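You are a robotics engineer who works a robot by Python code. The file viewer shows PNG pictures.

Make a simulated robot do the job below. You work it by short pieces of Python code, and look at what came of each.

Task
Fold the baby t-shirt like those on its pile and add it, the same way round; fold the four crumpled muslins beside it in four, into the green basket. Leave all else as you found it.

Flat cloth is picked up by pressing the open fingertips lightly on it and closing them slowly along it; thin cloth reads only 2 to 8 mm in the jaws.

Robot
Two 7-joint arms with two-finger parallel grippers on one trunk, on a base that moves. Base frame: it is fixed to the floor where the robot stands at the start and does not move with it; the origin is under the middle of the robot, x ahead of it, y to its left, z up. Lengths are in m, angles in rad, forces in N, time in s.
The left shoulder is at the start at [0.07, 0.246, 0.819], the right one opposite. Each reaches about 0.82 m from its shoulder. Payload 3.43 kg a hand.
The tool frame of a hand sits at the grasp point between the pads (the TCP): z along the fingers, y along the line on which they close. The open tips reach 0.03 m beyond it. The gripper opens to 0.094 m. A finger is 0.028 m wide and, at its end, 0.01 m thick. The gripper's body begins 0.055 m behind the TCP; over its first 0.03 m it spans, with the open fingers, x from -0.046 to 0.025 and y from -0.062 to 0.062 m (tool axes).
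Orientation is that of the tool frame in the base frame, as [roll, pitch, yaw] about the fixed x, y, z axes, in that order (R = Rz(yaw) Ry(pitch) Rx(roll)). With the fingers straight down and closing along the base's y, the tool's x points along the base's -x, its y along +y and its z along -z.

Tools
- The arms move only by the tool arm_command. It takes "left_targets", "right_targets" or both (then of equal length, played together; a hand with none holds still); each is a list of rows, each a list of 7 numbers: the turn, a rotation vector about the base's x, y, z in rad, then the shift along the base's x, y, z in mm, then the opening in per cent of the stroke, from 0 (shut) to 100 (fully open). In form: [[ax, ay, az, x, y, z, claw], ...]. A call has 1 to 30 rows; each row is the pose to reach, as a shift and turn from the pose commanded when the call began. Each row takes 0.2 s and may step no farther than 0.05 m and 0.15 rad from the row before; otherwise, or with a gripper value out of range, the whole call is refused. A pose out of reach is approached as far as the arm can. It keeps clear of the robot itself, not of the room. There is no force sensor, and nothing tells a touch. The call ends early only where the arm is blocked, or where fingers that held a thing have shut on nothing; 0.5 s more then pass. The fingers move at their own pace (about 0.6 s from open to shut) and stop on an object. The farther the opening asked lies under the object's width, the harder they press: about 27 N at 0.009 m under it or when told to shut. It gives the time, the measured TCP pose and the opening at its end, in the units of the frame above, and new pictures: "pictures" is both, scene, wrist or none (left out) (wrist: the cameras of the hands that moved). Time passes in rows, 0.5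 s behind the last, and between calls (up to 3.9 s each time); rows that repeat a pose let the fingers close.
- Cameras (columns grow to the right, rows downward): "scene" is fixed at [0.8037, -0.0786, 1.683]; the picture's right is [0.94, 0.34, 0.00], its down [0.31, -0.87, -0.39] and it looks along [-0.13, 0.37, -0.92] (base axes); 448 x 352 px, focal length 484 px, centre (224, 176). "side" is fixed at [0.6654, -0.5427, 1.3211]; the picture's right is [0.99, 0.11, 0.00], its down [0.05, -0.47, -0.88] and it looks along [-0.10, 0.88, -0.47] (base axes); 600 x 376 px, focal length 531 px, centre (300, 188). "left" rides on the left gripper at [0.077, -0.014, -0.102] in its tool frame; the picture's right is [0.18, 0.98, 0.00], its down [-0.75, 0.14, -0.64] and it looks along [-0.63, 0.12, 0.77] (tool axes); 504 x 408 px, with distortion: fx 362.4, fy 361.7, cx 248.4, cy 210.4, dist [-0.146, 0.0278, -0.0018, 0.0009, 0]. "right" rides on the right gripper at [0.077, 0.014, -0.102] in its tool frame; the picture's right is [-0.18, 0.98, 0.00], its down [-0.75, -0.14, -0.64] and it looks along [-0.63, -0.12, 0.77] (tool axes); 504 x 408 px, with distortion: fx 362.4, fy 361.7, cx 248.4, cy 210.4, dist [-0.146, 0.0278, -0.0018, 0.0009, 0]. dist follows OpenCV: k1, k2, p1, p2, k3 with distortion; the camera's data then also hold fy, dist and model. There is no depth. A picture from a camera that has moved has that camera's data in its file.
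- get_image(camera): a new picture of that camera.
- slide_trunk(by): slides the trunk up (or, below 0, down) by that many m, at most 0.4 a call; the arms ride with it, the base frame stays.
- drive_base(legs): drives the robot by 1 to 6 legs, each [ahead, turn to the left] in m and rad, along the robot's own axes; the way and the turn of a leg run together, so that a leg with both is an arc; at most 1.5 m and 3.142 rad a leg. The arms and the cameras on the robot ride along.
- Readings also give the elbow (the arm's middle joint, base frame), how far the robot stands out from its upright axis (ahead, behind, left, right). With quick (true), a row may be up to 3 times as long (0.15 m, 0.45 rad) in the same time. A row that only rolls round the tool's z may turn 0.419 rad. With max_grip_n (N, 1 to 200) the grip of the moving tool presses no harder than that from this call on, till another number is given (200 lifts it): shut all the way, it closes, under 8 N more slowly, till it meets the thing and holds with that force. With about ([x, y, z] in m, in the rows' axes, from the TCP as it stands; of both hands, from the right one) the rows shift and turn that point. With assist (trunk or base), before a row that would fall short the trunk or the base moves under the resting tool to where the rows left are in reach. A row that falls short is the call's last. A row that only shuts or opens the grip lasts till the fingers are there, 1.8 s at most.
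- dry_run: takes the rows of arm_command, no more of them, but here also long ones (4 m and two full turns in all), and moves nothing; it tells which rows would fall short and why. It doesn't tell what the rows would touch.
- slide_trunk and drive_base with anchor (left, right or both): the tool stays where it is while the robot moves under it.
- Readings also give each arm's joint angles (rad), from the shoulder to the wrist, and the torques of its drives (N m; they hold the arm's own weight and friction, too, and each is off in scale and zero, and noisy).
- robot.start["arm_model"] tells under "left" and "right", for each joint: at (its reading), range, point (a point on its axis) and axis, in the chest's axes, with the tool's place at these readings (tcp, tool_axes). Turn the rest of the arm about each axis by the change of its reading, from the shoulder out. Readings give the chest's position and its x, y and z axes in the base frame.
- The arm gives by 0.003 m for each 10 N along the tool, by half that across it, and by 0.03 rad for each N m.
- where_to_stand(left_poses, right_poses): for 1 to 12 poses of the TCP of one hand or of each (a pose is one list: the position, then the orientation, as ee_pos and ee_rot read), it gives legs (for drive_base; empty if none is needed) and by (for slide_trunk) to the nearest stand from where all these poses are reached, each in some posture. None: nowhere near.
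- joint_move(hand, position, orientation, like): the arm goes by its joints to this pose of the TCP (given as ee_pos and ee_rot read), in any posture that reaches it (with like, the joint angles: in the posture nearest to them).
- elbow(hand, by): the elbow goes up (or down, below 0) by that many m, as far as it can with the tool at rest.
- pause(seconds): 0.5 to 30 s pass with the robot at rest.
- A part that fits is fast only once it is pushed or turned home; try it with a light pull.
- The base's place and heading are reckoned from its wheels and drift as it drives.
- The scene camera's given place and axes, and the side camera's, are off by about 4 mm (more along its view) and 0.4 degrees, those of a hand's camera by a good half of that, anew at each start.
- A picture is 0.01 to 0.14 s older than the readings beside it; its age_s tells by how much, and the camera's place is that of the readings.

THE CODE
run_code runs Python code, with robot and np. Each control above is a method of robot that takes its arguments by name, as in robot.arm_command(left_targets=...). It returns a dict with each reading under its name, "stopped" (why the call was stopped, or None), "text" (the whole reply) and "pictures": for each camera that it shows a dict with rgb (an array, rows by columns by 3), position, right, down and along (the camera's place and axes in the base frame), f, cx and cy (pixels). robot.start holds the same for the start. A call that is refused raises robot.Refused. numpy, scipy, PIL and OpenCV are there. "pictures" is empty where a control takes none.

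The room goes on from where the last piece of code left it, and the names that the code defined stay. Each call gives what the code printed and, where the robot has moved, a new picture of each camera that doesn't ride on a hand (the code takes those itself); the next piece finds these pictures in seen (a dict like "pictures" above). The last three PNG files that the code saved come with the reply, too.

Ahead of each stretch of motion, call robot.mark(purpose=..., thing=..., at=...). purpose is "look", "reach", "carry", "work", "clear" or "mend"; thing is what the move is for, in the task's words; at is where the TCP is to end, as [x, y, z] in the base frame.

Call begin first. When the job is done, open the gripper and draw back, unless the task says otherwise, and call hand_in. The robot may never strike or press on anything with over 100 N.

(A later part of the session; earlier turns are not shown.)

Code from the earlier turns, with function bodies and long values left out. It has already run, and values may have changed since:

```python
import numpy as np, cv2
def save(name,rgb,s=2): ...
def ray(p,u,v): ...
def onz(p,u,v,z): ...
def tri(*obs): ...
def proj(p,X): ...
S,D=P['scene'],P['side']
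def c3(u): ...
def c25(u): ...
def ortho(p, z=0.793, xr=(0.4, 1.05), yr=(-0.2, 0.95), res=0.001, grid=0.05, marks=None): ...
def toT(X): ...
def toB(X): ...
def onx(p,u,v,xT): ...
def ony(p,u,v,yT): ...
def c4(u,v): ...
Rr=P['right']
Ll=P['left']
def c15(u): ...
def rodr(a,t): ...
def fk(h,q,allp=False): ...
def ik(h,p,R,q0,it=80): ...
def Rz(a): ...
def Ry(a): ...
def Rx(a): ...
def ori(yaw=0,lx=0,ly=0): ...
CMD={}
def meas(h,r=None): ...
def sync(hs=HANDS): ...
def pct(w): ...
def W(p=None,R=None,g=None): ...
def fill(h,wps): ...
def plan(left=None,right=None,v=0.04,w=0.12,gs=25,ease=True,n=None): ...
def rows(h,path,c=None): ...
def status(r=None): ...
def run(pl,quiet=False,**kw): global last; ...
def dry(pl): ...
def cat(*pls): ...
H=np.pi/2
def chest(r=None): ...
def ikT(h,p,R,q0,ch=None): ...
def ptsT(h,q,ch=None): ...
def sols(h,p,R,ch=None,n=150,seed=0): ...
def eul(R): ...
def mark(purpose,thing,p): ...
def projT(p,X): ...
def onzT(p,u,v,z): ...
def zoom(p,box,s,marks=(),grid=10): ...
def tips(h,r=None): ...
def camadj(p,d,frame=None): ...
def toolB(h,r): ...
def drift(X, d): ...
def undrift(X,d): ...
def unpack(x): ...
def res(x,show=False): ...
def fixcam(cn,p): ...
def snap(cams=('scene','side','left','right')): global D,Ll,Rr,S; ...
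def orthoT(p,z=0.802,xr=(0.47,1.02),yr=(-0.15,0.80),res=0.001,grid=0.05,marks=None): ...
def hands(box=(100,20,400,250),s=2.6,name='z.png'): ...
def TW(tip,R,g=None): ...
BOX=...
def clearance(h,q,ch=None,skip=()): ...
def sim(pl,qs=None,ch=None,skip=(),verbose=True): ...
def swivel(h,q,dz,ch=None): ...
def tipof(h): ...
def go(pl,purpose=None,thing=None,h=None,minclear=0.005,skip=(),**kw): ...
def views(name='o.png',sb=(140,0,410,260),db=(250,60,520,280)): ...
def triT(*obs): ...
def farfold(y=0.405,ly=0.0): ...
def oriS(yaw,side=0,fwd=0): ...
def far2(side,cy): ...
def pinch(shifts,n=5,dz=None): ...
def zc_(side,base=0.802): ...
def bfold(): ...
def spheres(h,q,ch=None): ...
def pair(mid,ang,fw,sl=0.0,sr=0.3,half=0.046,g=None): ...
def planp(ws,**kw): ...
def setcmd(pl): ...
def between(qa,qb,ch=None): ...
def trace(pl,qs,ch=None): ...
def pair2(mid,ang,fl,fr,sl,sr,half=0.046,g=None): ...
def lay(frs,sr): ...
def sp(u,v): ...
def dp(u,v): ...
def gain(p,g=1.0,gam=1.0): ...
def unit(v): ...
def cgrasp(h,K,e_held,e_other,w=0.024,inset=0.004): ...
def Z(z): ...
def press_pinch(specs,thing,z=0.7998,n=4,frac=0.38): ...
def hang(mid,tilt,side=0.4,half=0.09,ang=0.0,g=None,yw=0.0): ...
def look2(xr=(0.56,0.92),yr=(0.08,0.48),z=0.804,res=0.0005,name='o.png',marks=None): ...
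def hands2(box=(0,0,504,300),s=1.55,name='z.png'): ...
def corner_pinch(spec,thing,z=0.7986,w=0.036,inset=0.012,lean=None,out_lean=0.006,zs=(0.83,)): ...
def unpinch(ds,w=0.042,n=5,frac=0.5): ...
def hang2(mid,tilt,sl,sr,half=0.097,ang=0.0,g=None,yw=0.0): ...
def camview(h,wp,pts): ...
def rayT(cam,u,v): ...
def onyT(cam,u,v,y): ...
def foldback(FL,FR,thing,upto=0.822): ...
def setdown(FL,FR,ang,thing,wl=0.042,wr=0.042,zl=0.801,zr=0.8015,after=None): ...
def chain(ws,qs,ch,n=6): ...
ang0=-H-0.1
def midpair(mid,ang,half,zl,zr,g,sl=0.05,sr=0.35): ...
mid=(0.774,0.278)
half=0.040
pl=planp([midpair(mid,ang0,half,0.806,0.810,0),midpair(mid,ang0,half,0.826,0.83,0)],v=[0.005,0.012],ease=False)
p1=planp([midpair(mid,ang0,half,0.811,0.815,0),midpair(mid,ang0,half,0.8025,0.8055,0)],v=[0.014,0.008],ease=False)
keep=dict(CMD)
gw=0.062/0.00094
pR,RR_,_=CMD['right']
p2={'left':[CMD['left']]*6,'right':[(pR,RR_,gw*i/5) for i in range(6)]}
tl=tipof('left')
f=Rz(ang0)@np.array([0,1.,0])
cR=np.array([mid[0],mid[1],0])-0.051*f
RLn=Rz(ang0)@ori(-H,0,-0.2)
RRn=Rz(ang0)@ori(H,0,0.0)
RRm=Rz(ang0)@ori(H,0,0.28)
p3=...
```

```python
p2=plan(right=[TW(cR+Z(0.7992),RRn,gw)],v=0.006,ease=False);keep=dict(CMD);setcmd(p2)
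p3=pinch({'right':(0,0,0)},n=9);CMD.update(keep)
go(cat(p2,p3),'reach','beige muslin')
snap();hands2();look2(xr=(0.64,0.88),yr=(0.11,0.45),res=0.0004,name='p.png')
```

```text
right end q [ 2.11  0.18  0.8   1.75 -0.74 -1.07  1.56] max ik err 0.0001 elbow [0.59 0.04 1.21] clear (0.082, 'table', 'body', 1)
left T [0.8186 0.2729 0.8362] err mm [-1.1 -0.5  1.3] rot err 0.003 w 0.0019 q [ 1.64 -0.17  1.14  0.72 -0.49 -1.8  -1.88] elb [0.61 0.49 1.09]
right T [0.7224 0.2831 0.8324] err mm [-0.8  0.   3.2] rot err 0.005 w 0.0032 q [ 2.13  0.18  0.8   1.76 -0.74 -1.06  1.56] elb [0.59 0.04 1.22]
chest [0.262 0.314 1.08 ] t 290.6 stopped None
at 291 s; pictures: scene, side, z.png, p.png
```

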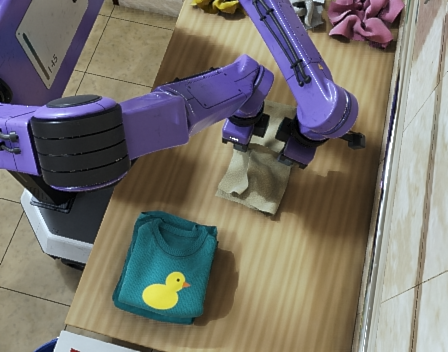

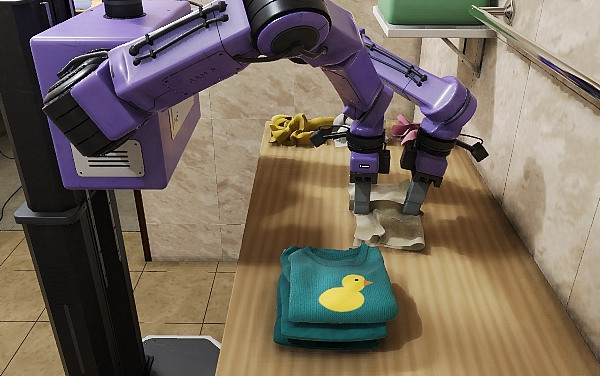

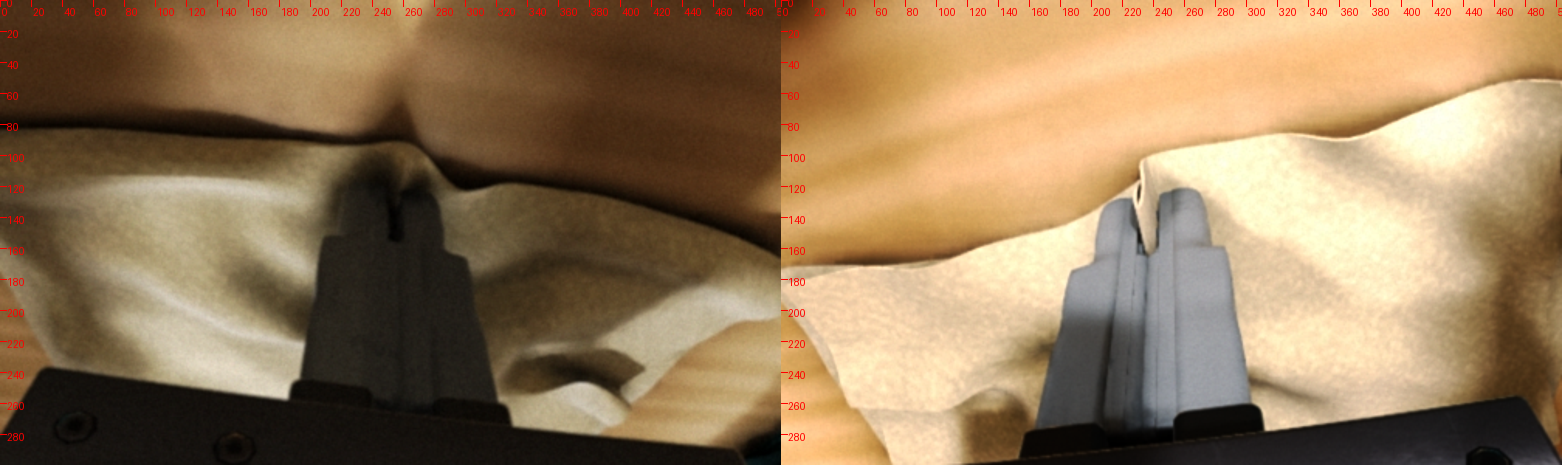

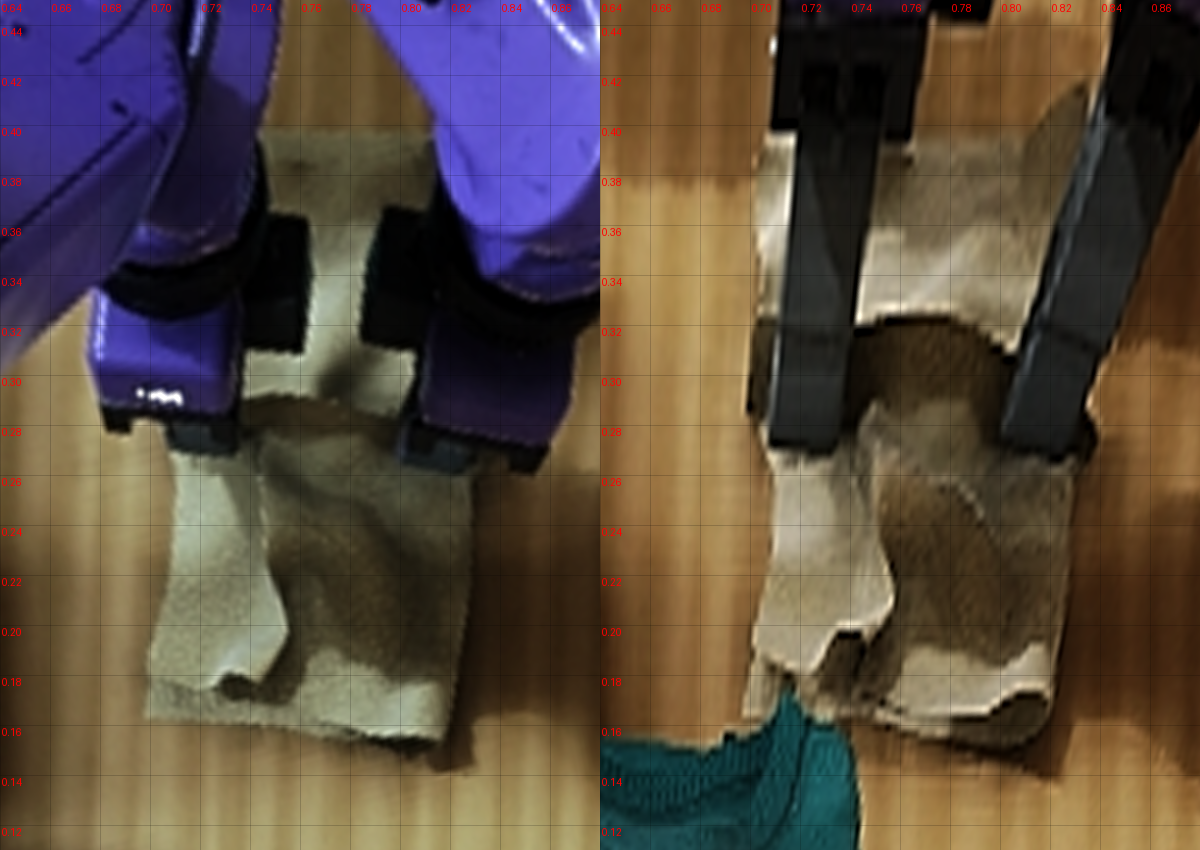

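```python
tl=tipof('left');tr=tipof('right');print(tl,tr)
pl=plan(left=[TW((tl[0],tl[1],0.812),RLn,0),TW((tl[0]-0.002,tl[1],0.852),RLn,0)],right=[TW((tr[0],tr[1],0.806),RRn,0),TW((tr[0]-0.002,tr[1],0.843),Rz(ang0)@ori(H,0,0.06),0)],v=[0.006,0.014],ease=False)
go(pl,'work','beige muslin')
snap();hands2();views('o.png')
```

```text
[0.81380017 0.27400666 0.8055    ] [0.72325479 0.2830915  0.7992    ]
left end q [ 1.73 -0.15  1.17  0.76 -0.42 -1.88 -1.82] max ik err 0.0002 elbow [0.61 0.5  1.11] clear (0.027, 'rail', 'wrist', 3)
right end q [ 2.24  0.2   0.82  1.82 -0.72 -1.1   1.6 ] max ik err 0.0001 elbow [0.57 0.03 1.24] clear (0.088, 'table', 'body', 0)
between arms (-0.014, 'fore', 'wrist', 0)
left T [0.817  0.2734 0.8825] err mm [-0.7 -0.   1.1] rot err 0.004 w 0.0019 q [ 1.74 -0.14  1.16  0.78 -0.41 -1.87 -1.82] elb [0.61 0.5  1.11]
right T [0.7191 0.2825 0.8735] err mm [-0.3 -0.8  0.6] rot err 0.004 w 0.0032 q [ 2.24  0.21  0.83  1.83 -0.73 -1.1   1.61] elb [0.57 0.03 1.24]
chest [0.262 0.314 1.079] t 291.9 stopped None
at 292 s; pictures: scene, side, z.png, o.png
```

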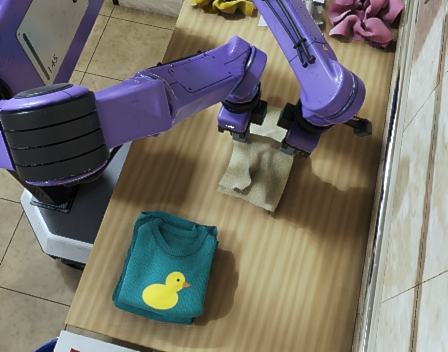

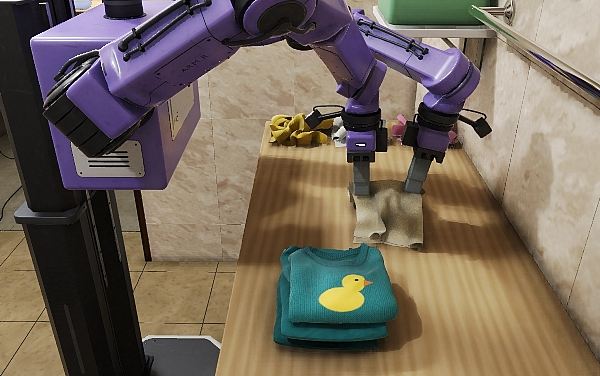

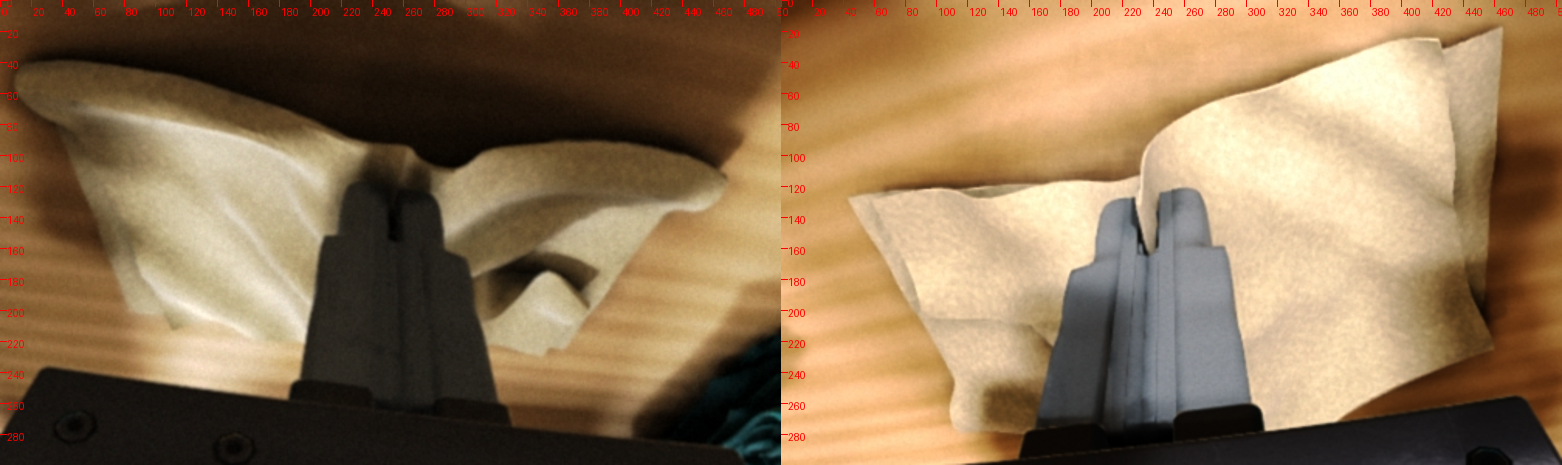

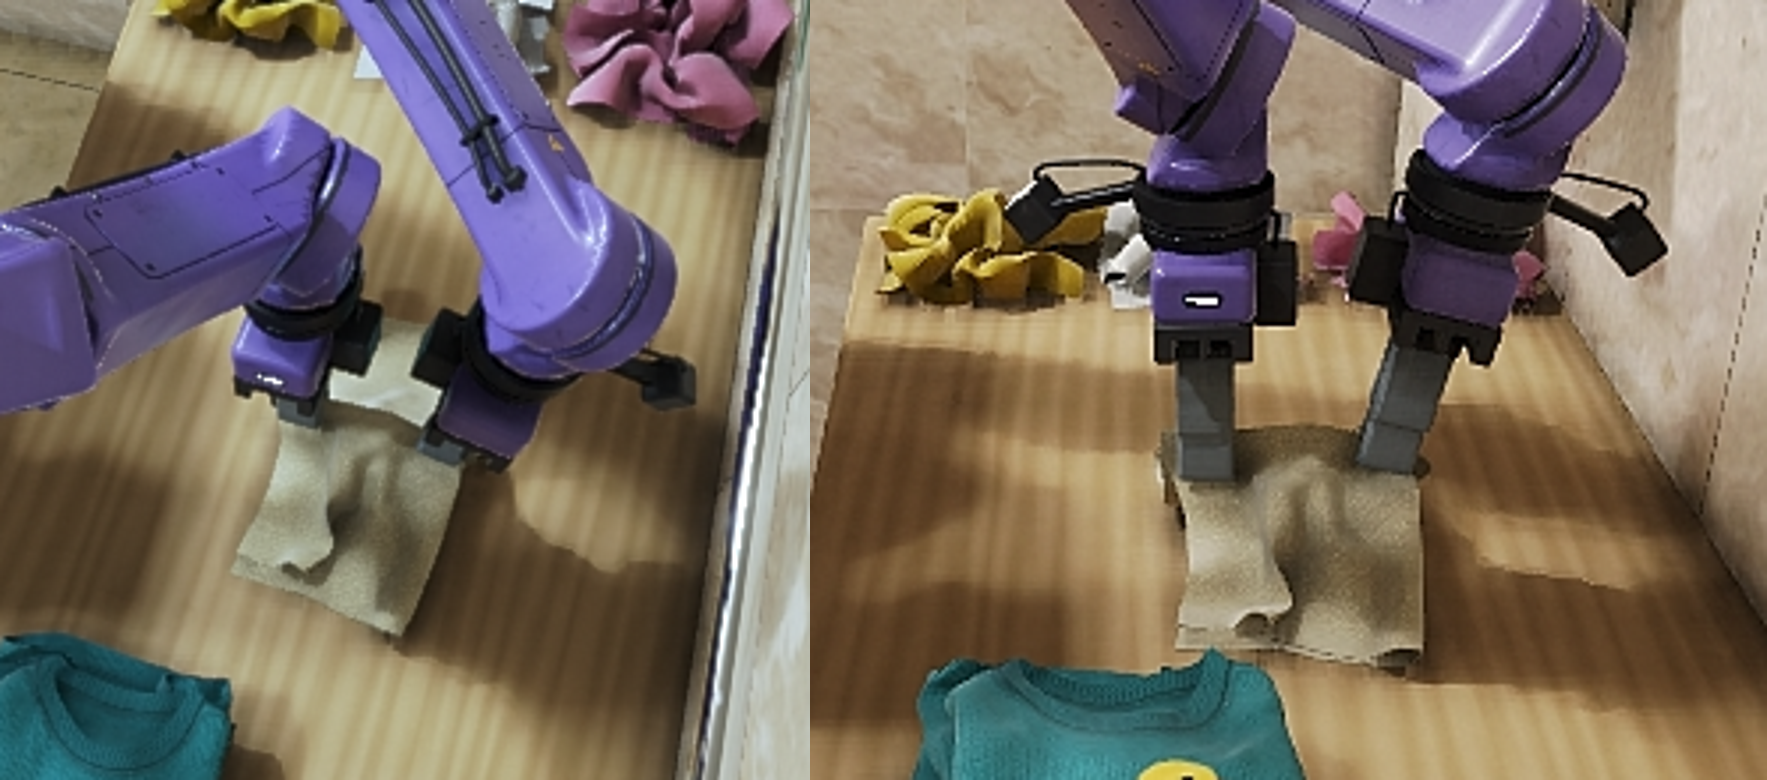

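```python
def drape(mid,tilt,ang,sl=0.12,sr=0.15,half=0.049,dl=0.022,dr=0.031,g=0):
    a,b=hang2(mid,tilt,sl,sr,half,ang=ang,g=g)
    return W(a[0]+dl*a[1][:,2],a[1],g),W(b[0]+dr*b[1][:,2],b[1],g)
ws=[drape((0.755,0.28,0.92),0,ang0,0.15,0.12),drape((0.74,0.288,0.985),0.03,-1.45,0.12,0.17),drape((0.725,0.31,1.03),0.2,-0.9),drape((0.715,0.335,1.075),0.4,-0.45)]
go(planp(ws,v=0.035,w=0.125),'carry','beige muslin')
snap();hands2();views('o.png',db=(250,20,520,240))
```

```text
left end q [ 2.55  0.6   1.01  1.91 -0.6  -1.22 -0.66] max ik err 0.0 elbow [0.48 0.71 1.28] clear (0.021, 'rail', 'cam', 4)
right end q [ 2.47  0.42  1.23  1.96 -0.75 -1.59  0.74] max ik err 0.0 elbow [ 0.52 -0.02  1.29] clear (0.142, 'pile', 'body', 0)
between arms (0.001, 'fore', 'wrist', 0)
left T [0.7337 0.381  1.083 ] err mm [-0.3 -0.3  0.7] rot err 0.006 w 0.0019 q [ 2.53  0.61  1.04  1.91 -0.61 -1.24 -0.64] elb [0.49 0.71 1.28]
right T [0.6941 0.2906 1.0746] err mm [-0.  -0.2  0.5] rot err 0.004 w 0.0032 q [ 2.48  0.42  1.22  1.96 -0.74 -1.58  0.74] elb [ 0.51 -0.02  1.29]
chest [0.263 0.314 1.08 ] t 295.3 stopped None
at 295 s; pictures: scene, side, z.png, o.png
```

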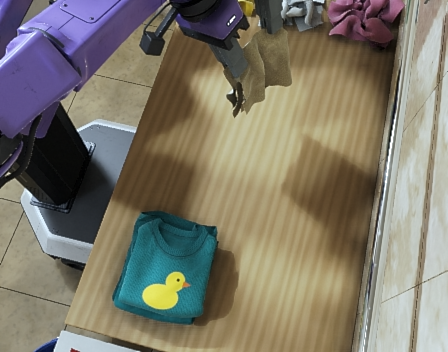

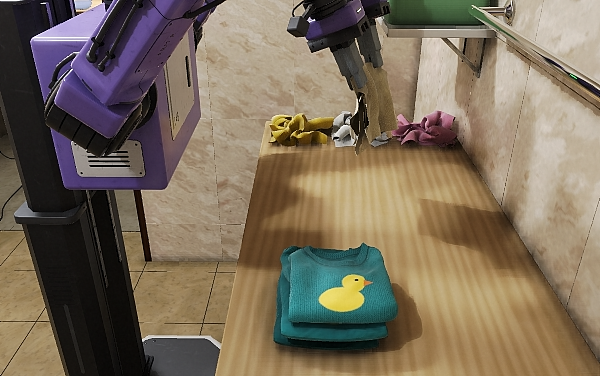

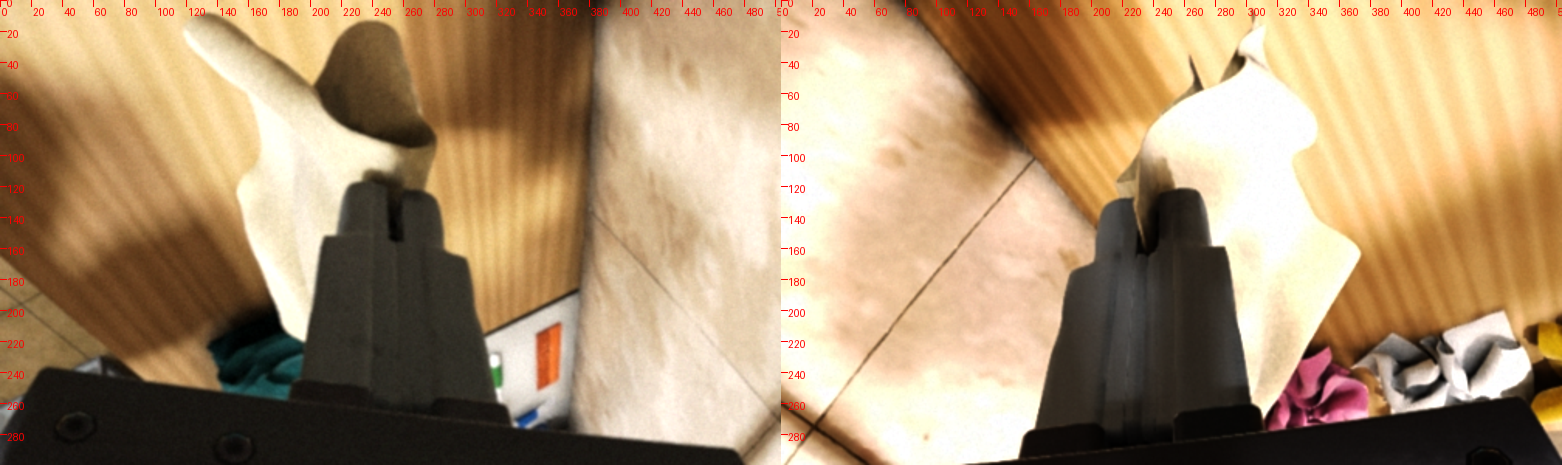

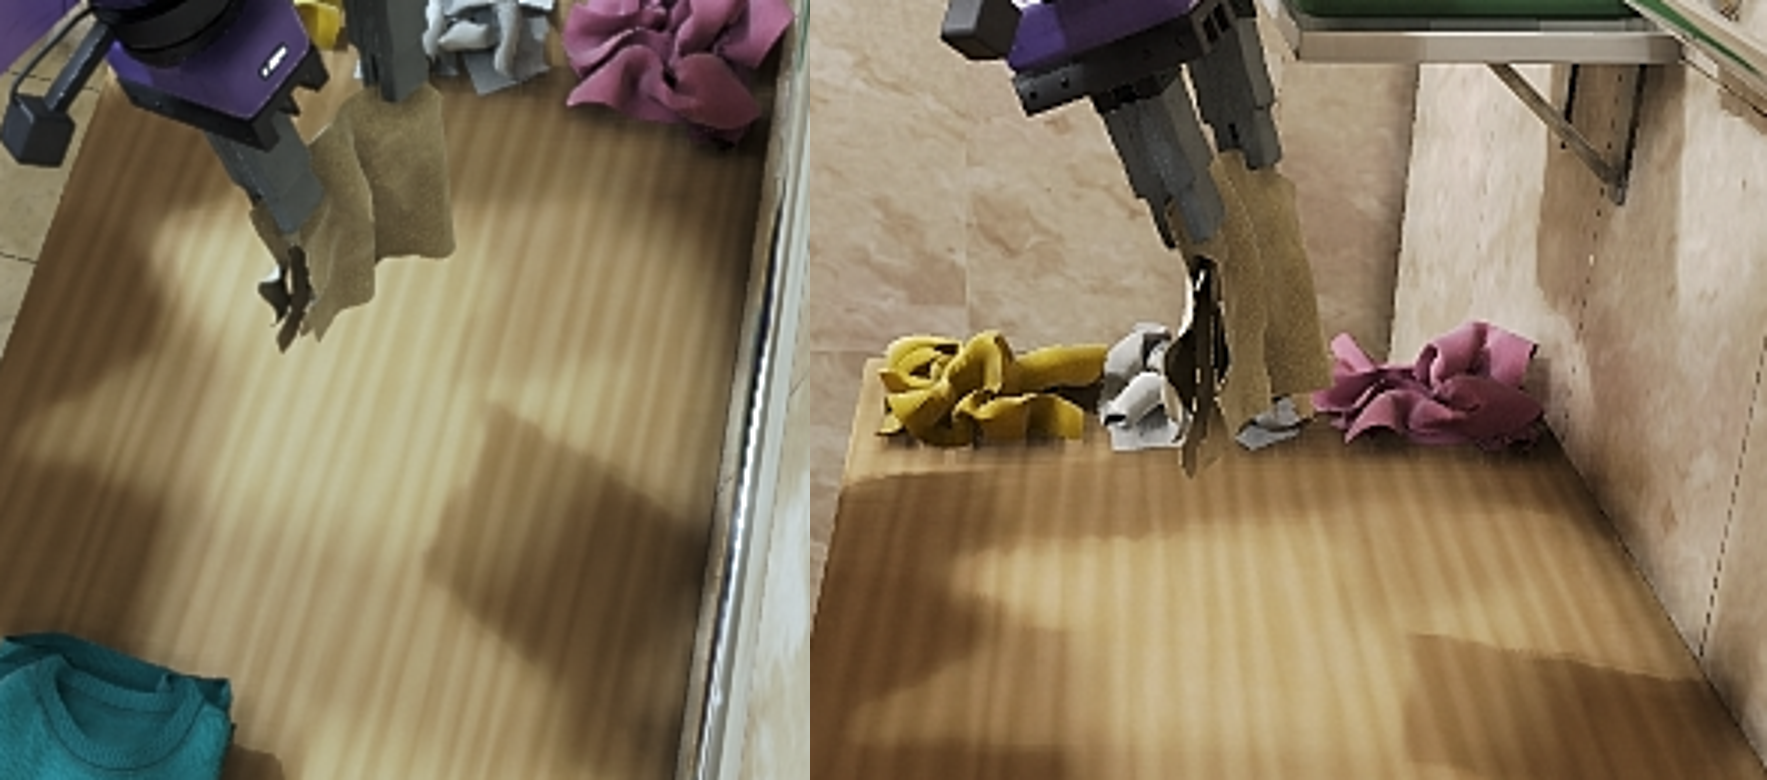

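```python
mark('carry','beige muslin',CMD['left'][0]+Z(0.17))
last=robot.slide_trunk(by=0.17);print(last['text'][:300]);sync();status()
c0=chest()[0]*[1,1,0]
mark('carry','beige muslin',c0+Rz(0.4)@(CMD['left'][0]-c0))
last=robot.drive_base(legs=[[0,0.4]]);print(last['stopped']);sync();status()
c,Rc=chest();print('heading',np.arctan2(Rc[1,0],Rc[0,0]),tipof('left'),tipof('right'))
snap();hands2(box=(0,0,504,330))
```

```text
time_s: 298.0
left_ee_pos: [0.6962, 0.4463, 1.2517]
left_ee_rot: [2.744, 0.112, 1.162]
left_grip_width: 0.0019
left_joint angles: [2.517, 0.614, 1.047, 1.908, -0.62, -1.248, -0.632]
left_joint torques: [9.76, -0.52, 5.99, -8.85, 0.0, 0.15, 0.04]
left_elbow: [0.421, 0.75, 1.444]
right_ee_pos: [0.6647
left T [0.7339 0.3812 1.2517] err mm [0. 0. 0.] rot err 0.0 w 0.0019 q [ 2.52  0.61  1.05  1.91 -0.62 -1.25 -0.63] elb [0.49 0.71 1.44]
right T [0.694  0.2904 1.2437] err mm [0. 0. 0.] rot err 0.0 w 0.0032 q [ 2.47  0.42  1.23  1.96 -0.74 -1.59  0.74] elb [ 0.52 -0.02  1.46]
chest [0.263 0.314 1.249] t 298.0 stopped None
None
left T [0.6705 0.5596 1.2528] err mm [0. 0. 0.] rot err 0.0 w 0.0019 q [ 2.52  0.61  1.05  1.91 -0.62 -1.25 -0.63] elb [0.31 0.76 1.44]
right T [0.6691 0.4606 1.2444] err mm [0. 0. 0.] rot err 0.0 w 0.0032 q [ 2.47  0.42  1.23  1.96 -0.74 -1.59  0.74] elb [0.63 0.1  1.46]
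chest [0.263 0.313 1.249] t 299.8 stopped None
heading 0.4151466232570585 [0.68185892 0.5555     1.22532443] [0.68080527 0.46461802 1.21706085]
at 300 s; pictures: scene, side, z.png
```

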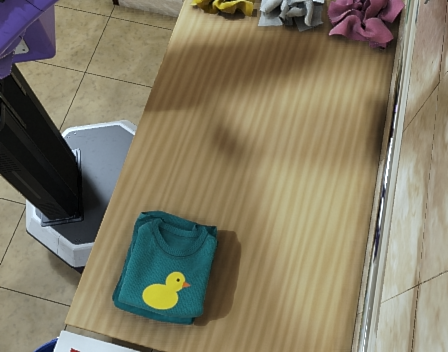

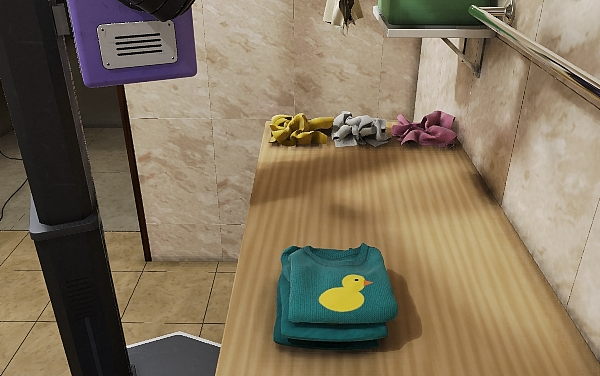

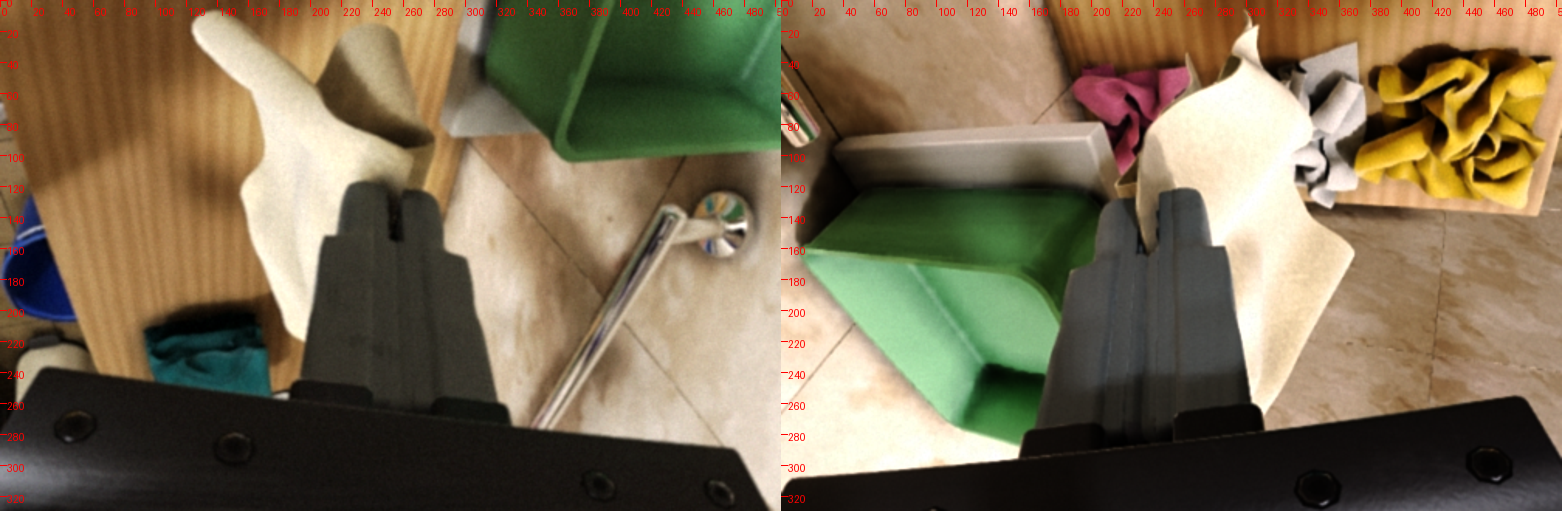

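```python
for nm,cam,uv in (('Rback',Rr,(17,161)),('Rside',Rr,(100,169)),('Rnear',Rr,(165,178)),('Rfront',Rr,(178,198)),('Rback2',Rr,(60,217)),('Rbackleft',Rr,(114,275)),('Rleft',Rr,(155,287)),('Lnear',Ll,(360,100)),('Lside',Ll,(500,96)),('Lfront',Ll,(383,0))):
    print(nm,onzT(cam,*uv,1.173).round(3))
print('tri near corner',triT((Rr,166,180),(Ll,362,101)))
print('shelf corner',triT((Rr,207,80),(Ll,287,88),(D,387,28.5)),onzT(Rr,201,88,1.104),onzT(Ll,289,87,1.104))
print('floor',onzT(Rr,130,235,1.107),onzT(Rr,85,175,1.107),onzT(Rr,170,240,1.107),onzT(Ll,478,54,1.107))
a=orthoT(gain(Rr,1,1.2),1.173,(0.72,1.04),(0.46,0.82),0.0005,0.02);b=orthoT(gain(Ll,1.3,1.2),1.173,(0.72,1.04),(0.46,0.82),0.0005,0.02)
save('o.png',np.hstack([a,b]),1)
```

```text
Rback [0.966 0.532 1.173]
Rside [0.847 0.532 1.173]
Rnear [0.781 0.534 1.173]
Rfront [0.779 0.556 1.173]
Rback2 [0.977 0.622 1.173]
Rbackleft [0.975 0.749 1.173]
Rleft [0.902 0.749 1.173]
Lnear [0.784 0.539 1.173]
Lside [0.94  0.535 1.173]
Lfront [0.774 0.602 1.173]
tri near corner (array([0.7844, 0.5384, 1.1723]), [0.0017, 0.0017])
shelf corner (array([0.7755, 0.5027, 1.096 ]), [0.0039, 0.001, 0.0035]) [0.7731951  0.50244271 1.104     ] [0.77248957 0.50929166 1.104     ]
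floor [0.98708021 0.74363865 1.107     ] [0.98837219 0.61856127 1.107     ] [0.90818461 0.73401694 1.107     ] [0.98070767 0.540875   1.107     ]
at 300 s; pictures: o.png
```

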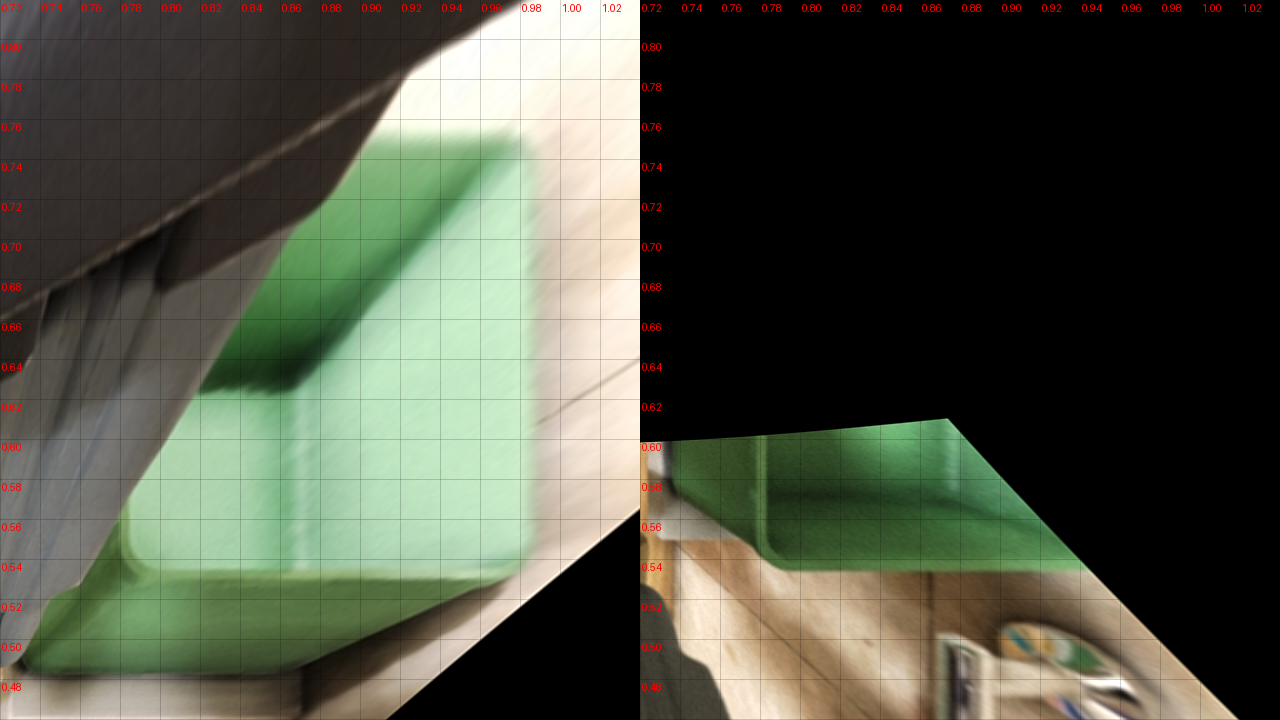

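```python
for z in (1.11,1.125):
    print(z,'near spine end',onzT(Ll,130,17,z).round(3),'far',onzT(Ll,240,18,z).round(3),'| Rr near spine',onzT(Rr,368,162,z).round(3),'open ends',onzT(Rr,304,12,z).round(3),onzT(Rr,263,35,z).round(3))
print(triT((Ll,124,22),(Rr,368,162)))
save('o.png',zoom(gain(D,1.2,1),(305,0,395,50),12,grid=10),1)
```

```text
1.11 near spine end [0.651 0.569 1.11 ] far [0.72  0.567 1.11 ] | Rr near spine [0.647 0.561 1.11 ] open ends [0.682 0.449 1.11 ] [0.71  0.462 1.11 ]
1.125 near spine end [0.65  0.574 1.125] far [0.714 0.572 1.125] | Rr near spine [0.645 0.548 1.125] open ends [0.677 0.444 1.125] [0.704 0.455 1.125]
(array([0.6477, 0.5647, 1.1061]), [0.0002, 0.0002])
at 300 s; pictures: o.png
```

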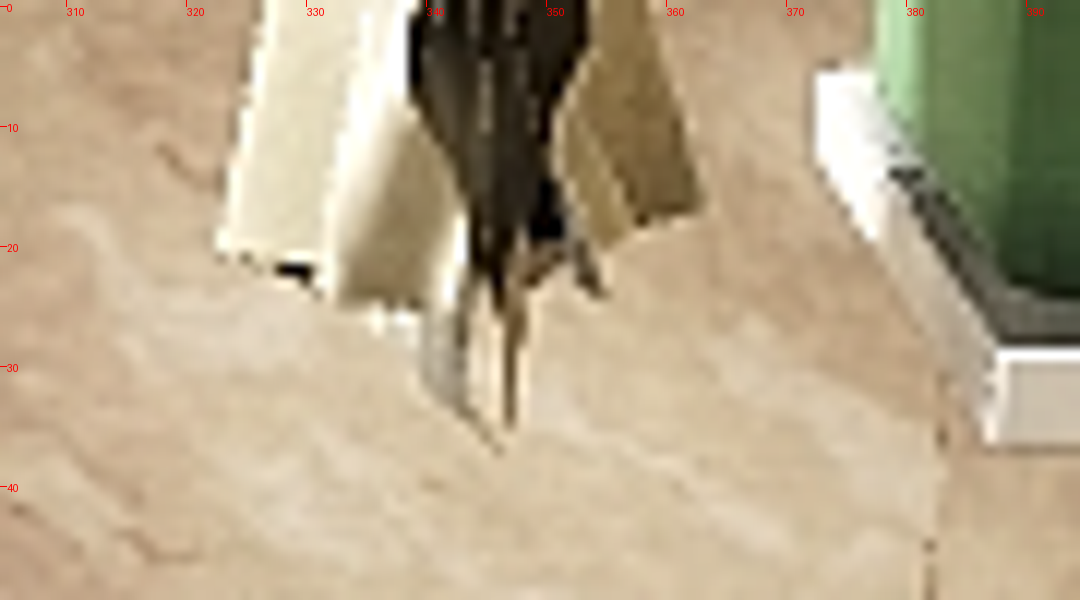

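```python
BOXB={'bfront':((0.776,0.53,1.104),(0.785,0.753,1.175)),'bback':((0.978,0.53,1.104),(0.987,0.753,1.175)),'bright':((0.776,0.53,1.104),(0.987,0.539,1.175)),'bleft':((0.776,0.744,1.104),(0.987,0.753,1.175))}
BOX.update(BOXB)
def drapeT(x,y,z,tilt,ang=0.0,**kw):
    dm=(kw.get('dl',0.022)+kw.get('dr',0.031))/2
    return drape(np.array([x,y,z])+Rz(ang)@np.array([-np.sin(tilt),0,np.cos(tilt)])*dm,tilt,ang,**kw)
yb=0.648
ws=[drapeT(0.715,0.555,1.315,0.7),drapeT(0.82,0.625,1.325,0.82),drapeT(0.918,yb,1.312,0.88),drapeT(0.93,yb,1.262,0.88),drapeT(0.953,yb,1.227,0.88)]
p1=planp(ws,v=[0.036,0.036,0.032,0.022,0.018]);keep=dict(CMD);setcmd(p1)
p2=planp([drapeT(0.915,yb,1.206,0.72),drapeT(0.877,yb,1.172,0.52)],v=0.018);CMD.update(keep)
go(cat(p1,p2),'carry','beige muslin',skip=('basket',))
snap();hands2(box=(0,0,504,330))
```

```text
left end q [ 2.02  0.37  1.11  1.04 -0.69 -1.2  -1.14] max ik err 0.0001 elbow [0.43 0.74 1.36] clear (0.039, 'bfront', 'body', 21)
right end q [ 1.98 -0.01  1.22  0.97 -1.07 -1.5   0.22] max ik err 0.0001 elbow [0.66 0.25 1.35] clear (0.03, 'bfront', 'body', 21)
between arms (0.008, 'box', 'box', 21)
left T [0.8592 0.6991 1.2018] err mm [-0.7  1.2 -0.1] rot err 0.004 w 0.0019 q [ 2.02  0.37  1.1   1.04 -0.69 -1.19 -1.14] elb [0.43 0.74 1.36]
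right T [0.8637 0.6002 1.1944] err mm [-0.6  1.   0.3] rot err 0.002 w 0.0032 q [ 1.99 -0.02  1.21  0.97 -1.06 -1.49  0.22] elb [0.66 0.26 1.36]
chest [0.263 0.315 1.249] t 305.3 stopped None
at 305 s; pictures: scene, side, z.png
```

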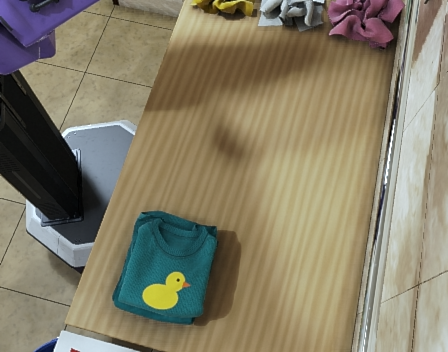

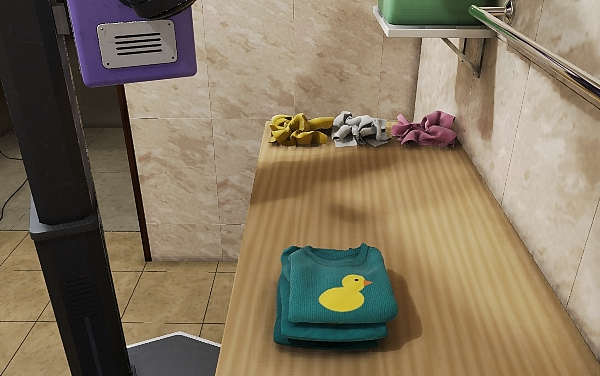

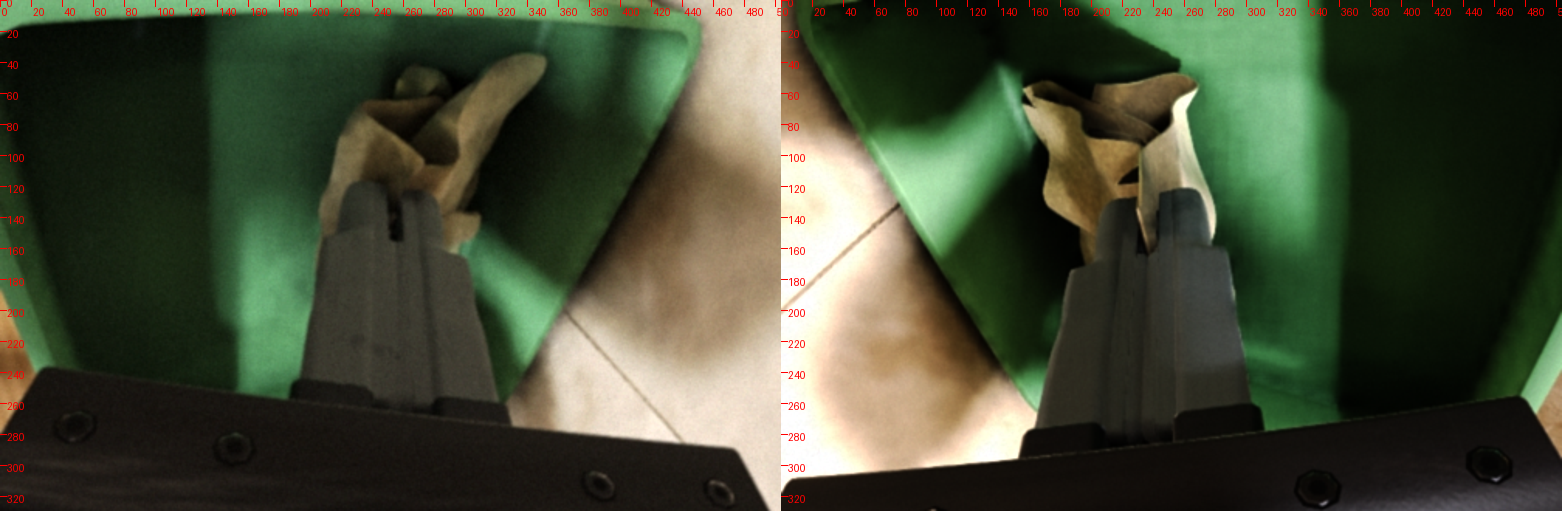

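```python
save('z.png',np.hstack([zoom(gain(Ll,1.5,0.9),(180,10,380,190),4.2,grid=20),zoom(gain(Rr,1.2,0.9),(130,10,330,190),4.2,grid=20)]),1)
a=orthoT(gain(Ll,1.5,0.9),1.112,(0.78,1.0),(0.53,0.76),0.0003,0.02);b=orthoT(gain(Rr,1.2,0.9),1.112,(0.78,1.0),(0.53,0.76),0.0003,0.02)
save('o.png',np.hstack([a,b]),1)
```

```text
at 305 s; pictures: z.png, o.png
```

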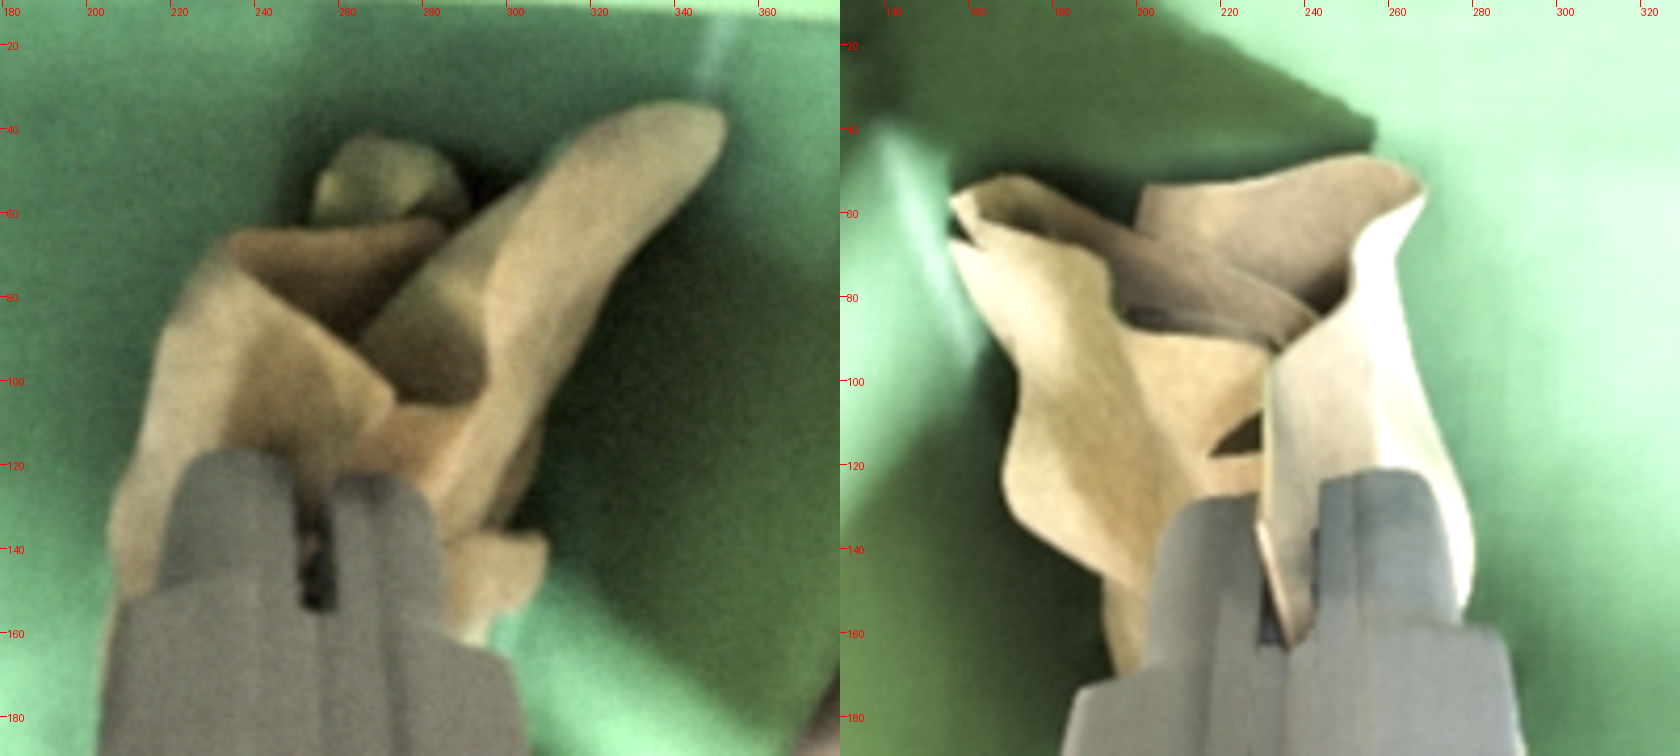

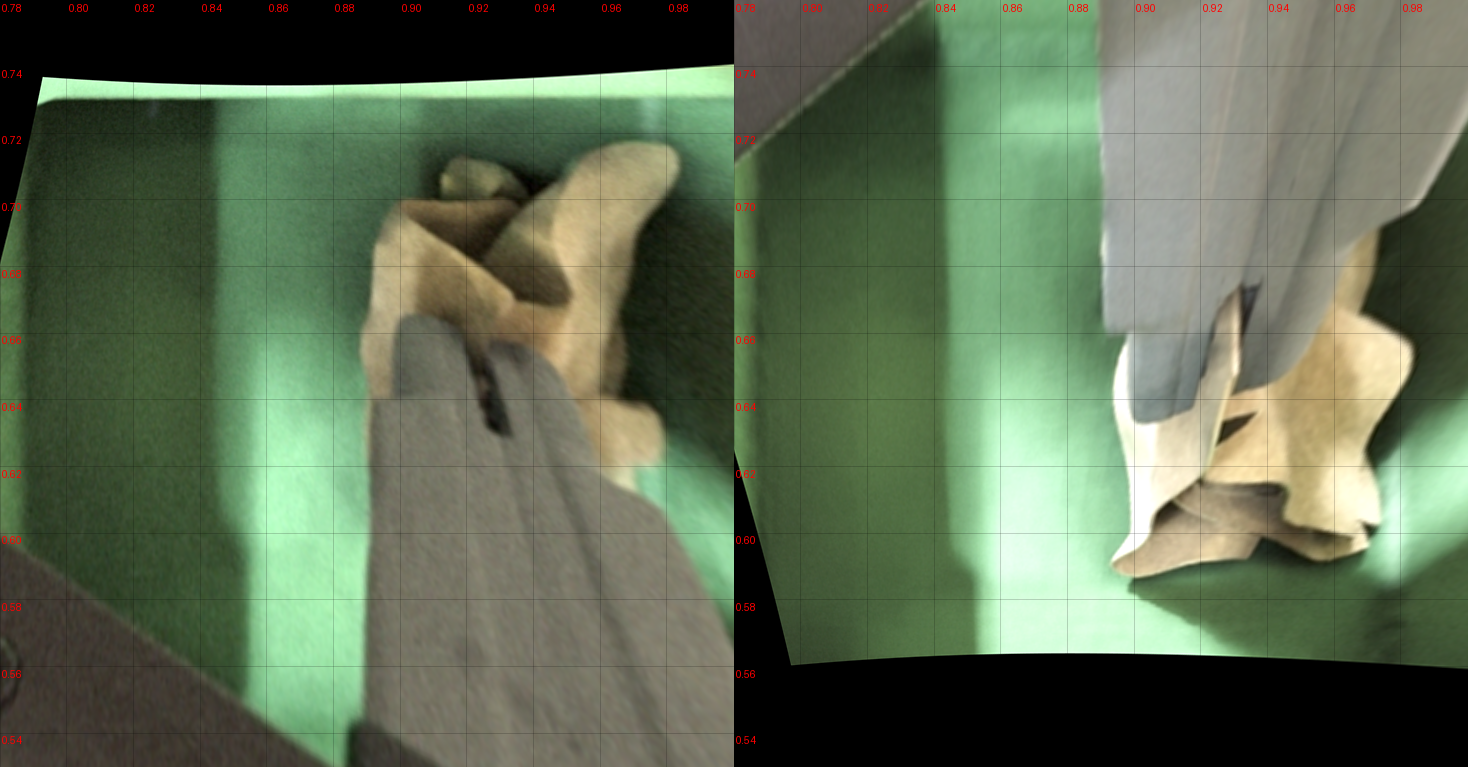

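```python
zf=1.109
p1=planp([drapeT(0.905,yb,1.225,0.7),drapeT(0.95,yb,1.25,0.86),drapeT(0.975,yb,1.24,0.92),drapeT(0.975,yb,zf+0.116,0.92)],v=[0.025,0.025,0.015,0.01]);keep=dict(CMD);setcmd(p1)
p2=planp([drapeT(0.94,yb,zf+0.114,0.82),drapeT(0.908,yb,zf+0.098,0.68),drapeT(0.876,yb,zf+0.068,0.5),drapeT(0.852,yb,zf+0.042,0.35)],v=0.016);CMD.update(keep)
go(cat(p1,p2),'mend','beige muslin',skip=('basket',))
snap()
save('z.png',np.hstack([zoom(gain(Ll,1.5,0.9),(170,0,450,220),3.2,grid=20),zoom(gain(Rr,1.2,0.9),(50,0,330,220),3.2,grid=20)]),1)
a=orthoT(gain(Ll,1.5,0.9),1.112,(0.78,1.0),(0.53,0.76),0.0003,0.02);b=orthoT(gain(Rr,1.2,0.9),1.112,(0.78,1.0),(0.53,0.76),0.0003,0.02)
save('o.png',np.hstack([a,b]),1)
```

```text
left end q [ 2.    0.33  1.09  0.97 -0.57 -1.4  -1.09] max ik err 0.0001 elbow [0.44 0.74 1.36] clear (0.035, 'bfront', 'body', 18)
right end q [ 1.94 -0.01  1.26  0.94 -0.93 -1.56  0.21] max ik err 0.0001 elbow [0.66 0.26 1.35] clear (0.026, 'bfront', 'body', 18)
between arms (0.008, 'box', 'box', 18)
left T [0.8394 0.6988 1.1838] err mm [-0.8  0.9  0.4] rot err 0.006 w 0.0019 q [ 2.01  0.33  1.08  0.98 -0.56 -1.39 -1.09] elb [0.44 0.74 1.36]
right T [0.8427 0.5995 1.1754] err mm [-0.6  0.4  0.4] rot err 0.005 w 0.0032 q [ 1.94 -0.01  1.26  0.94 -0.92 -1.57  0.21] elb [0.66 0.26 1.34]
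chest [0.263 0.314 1.249] t 310.8 stopped None
at 311 s; pictures: scene, side, z.png, o.png
```

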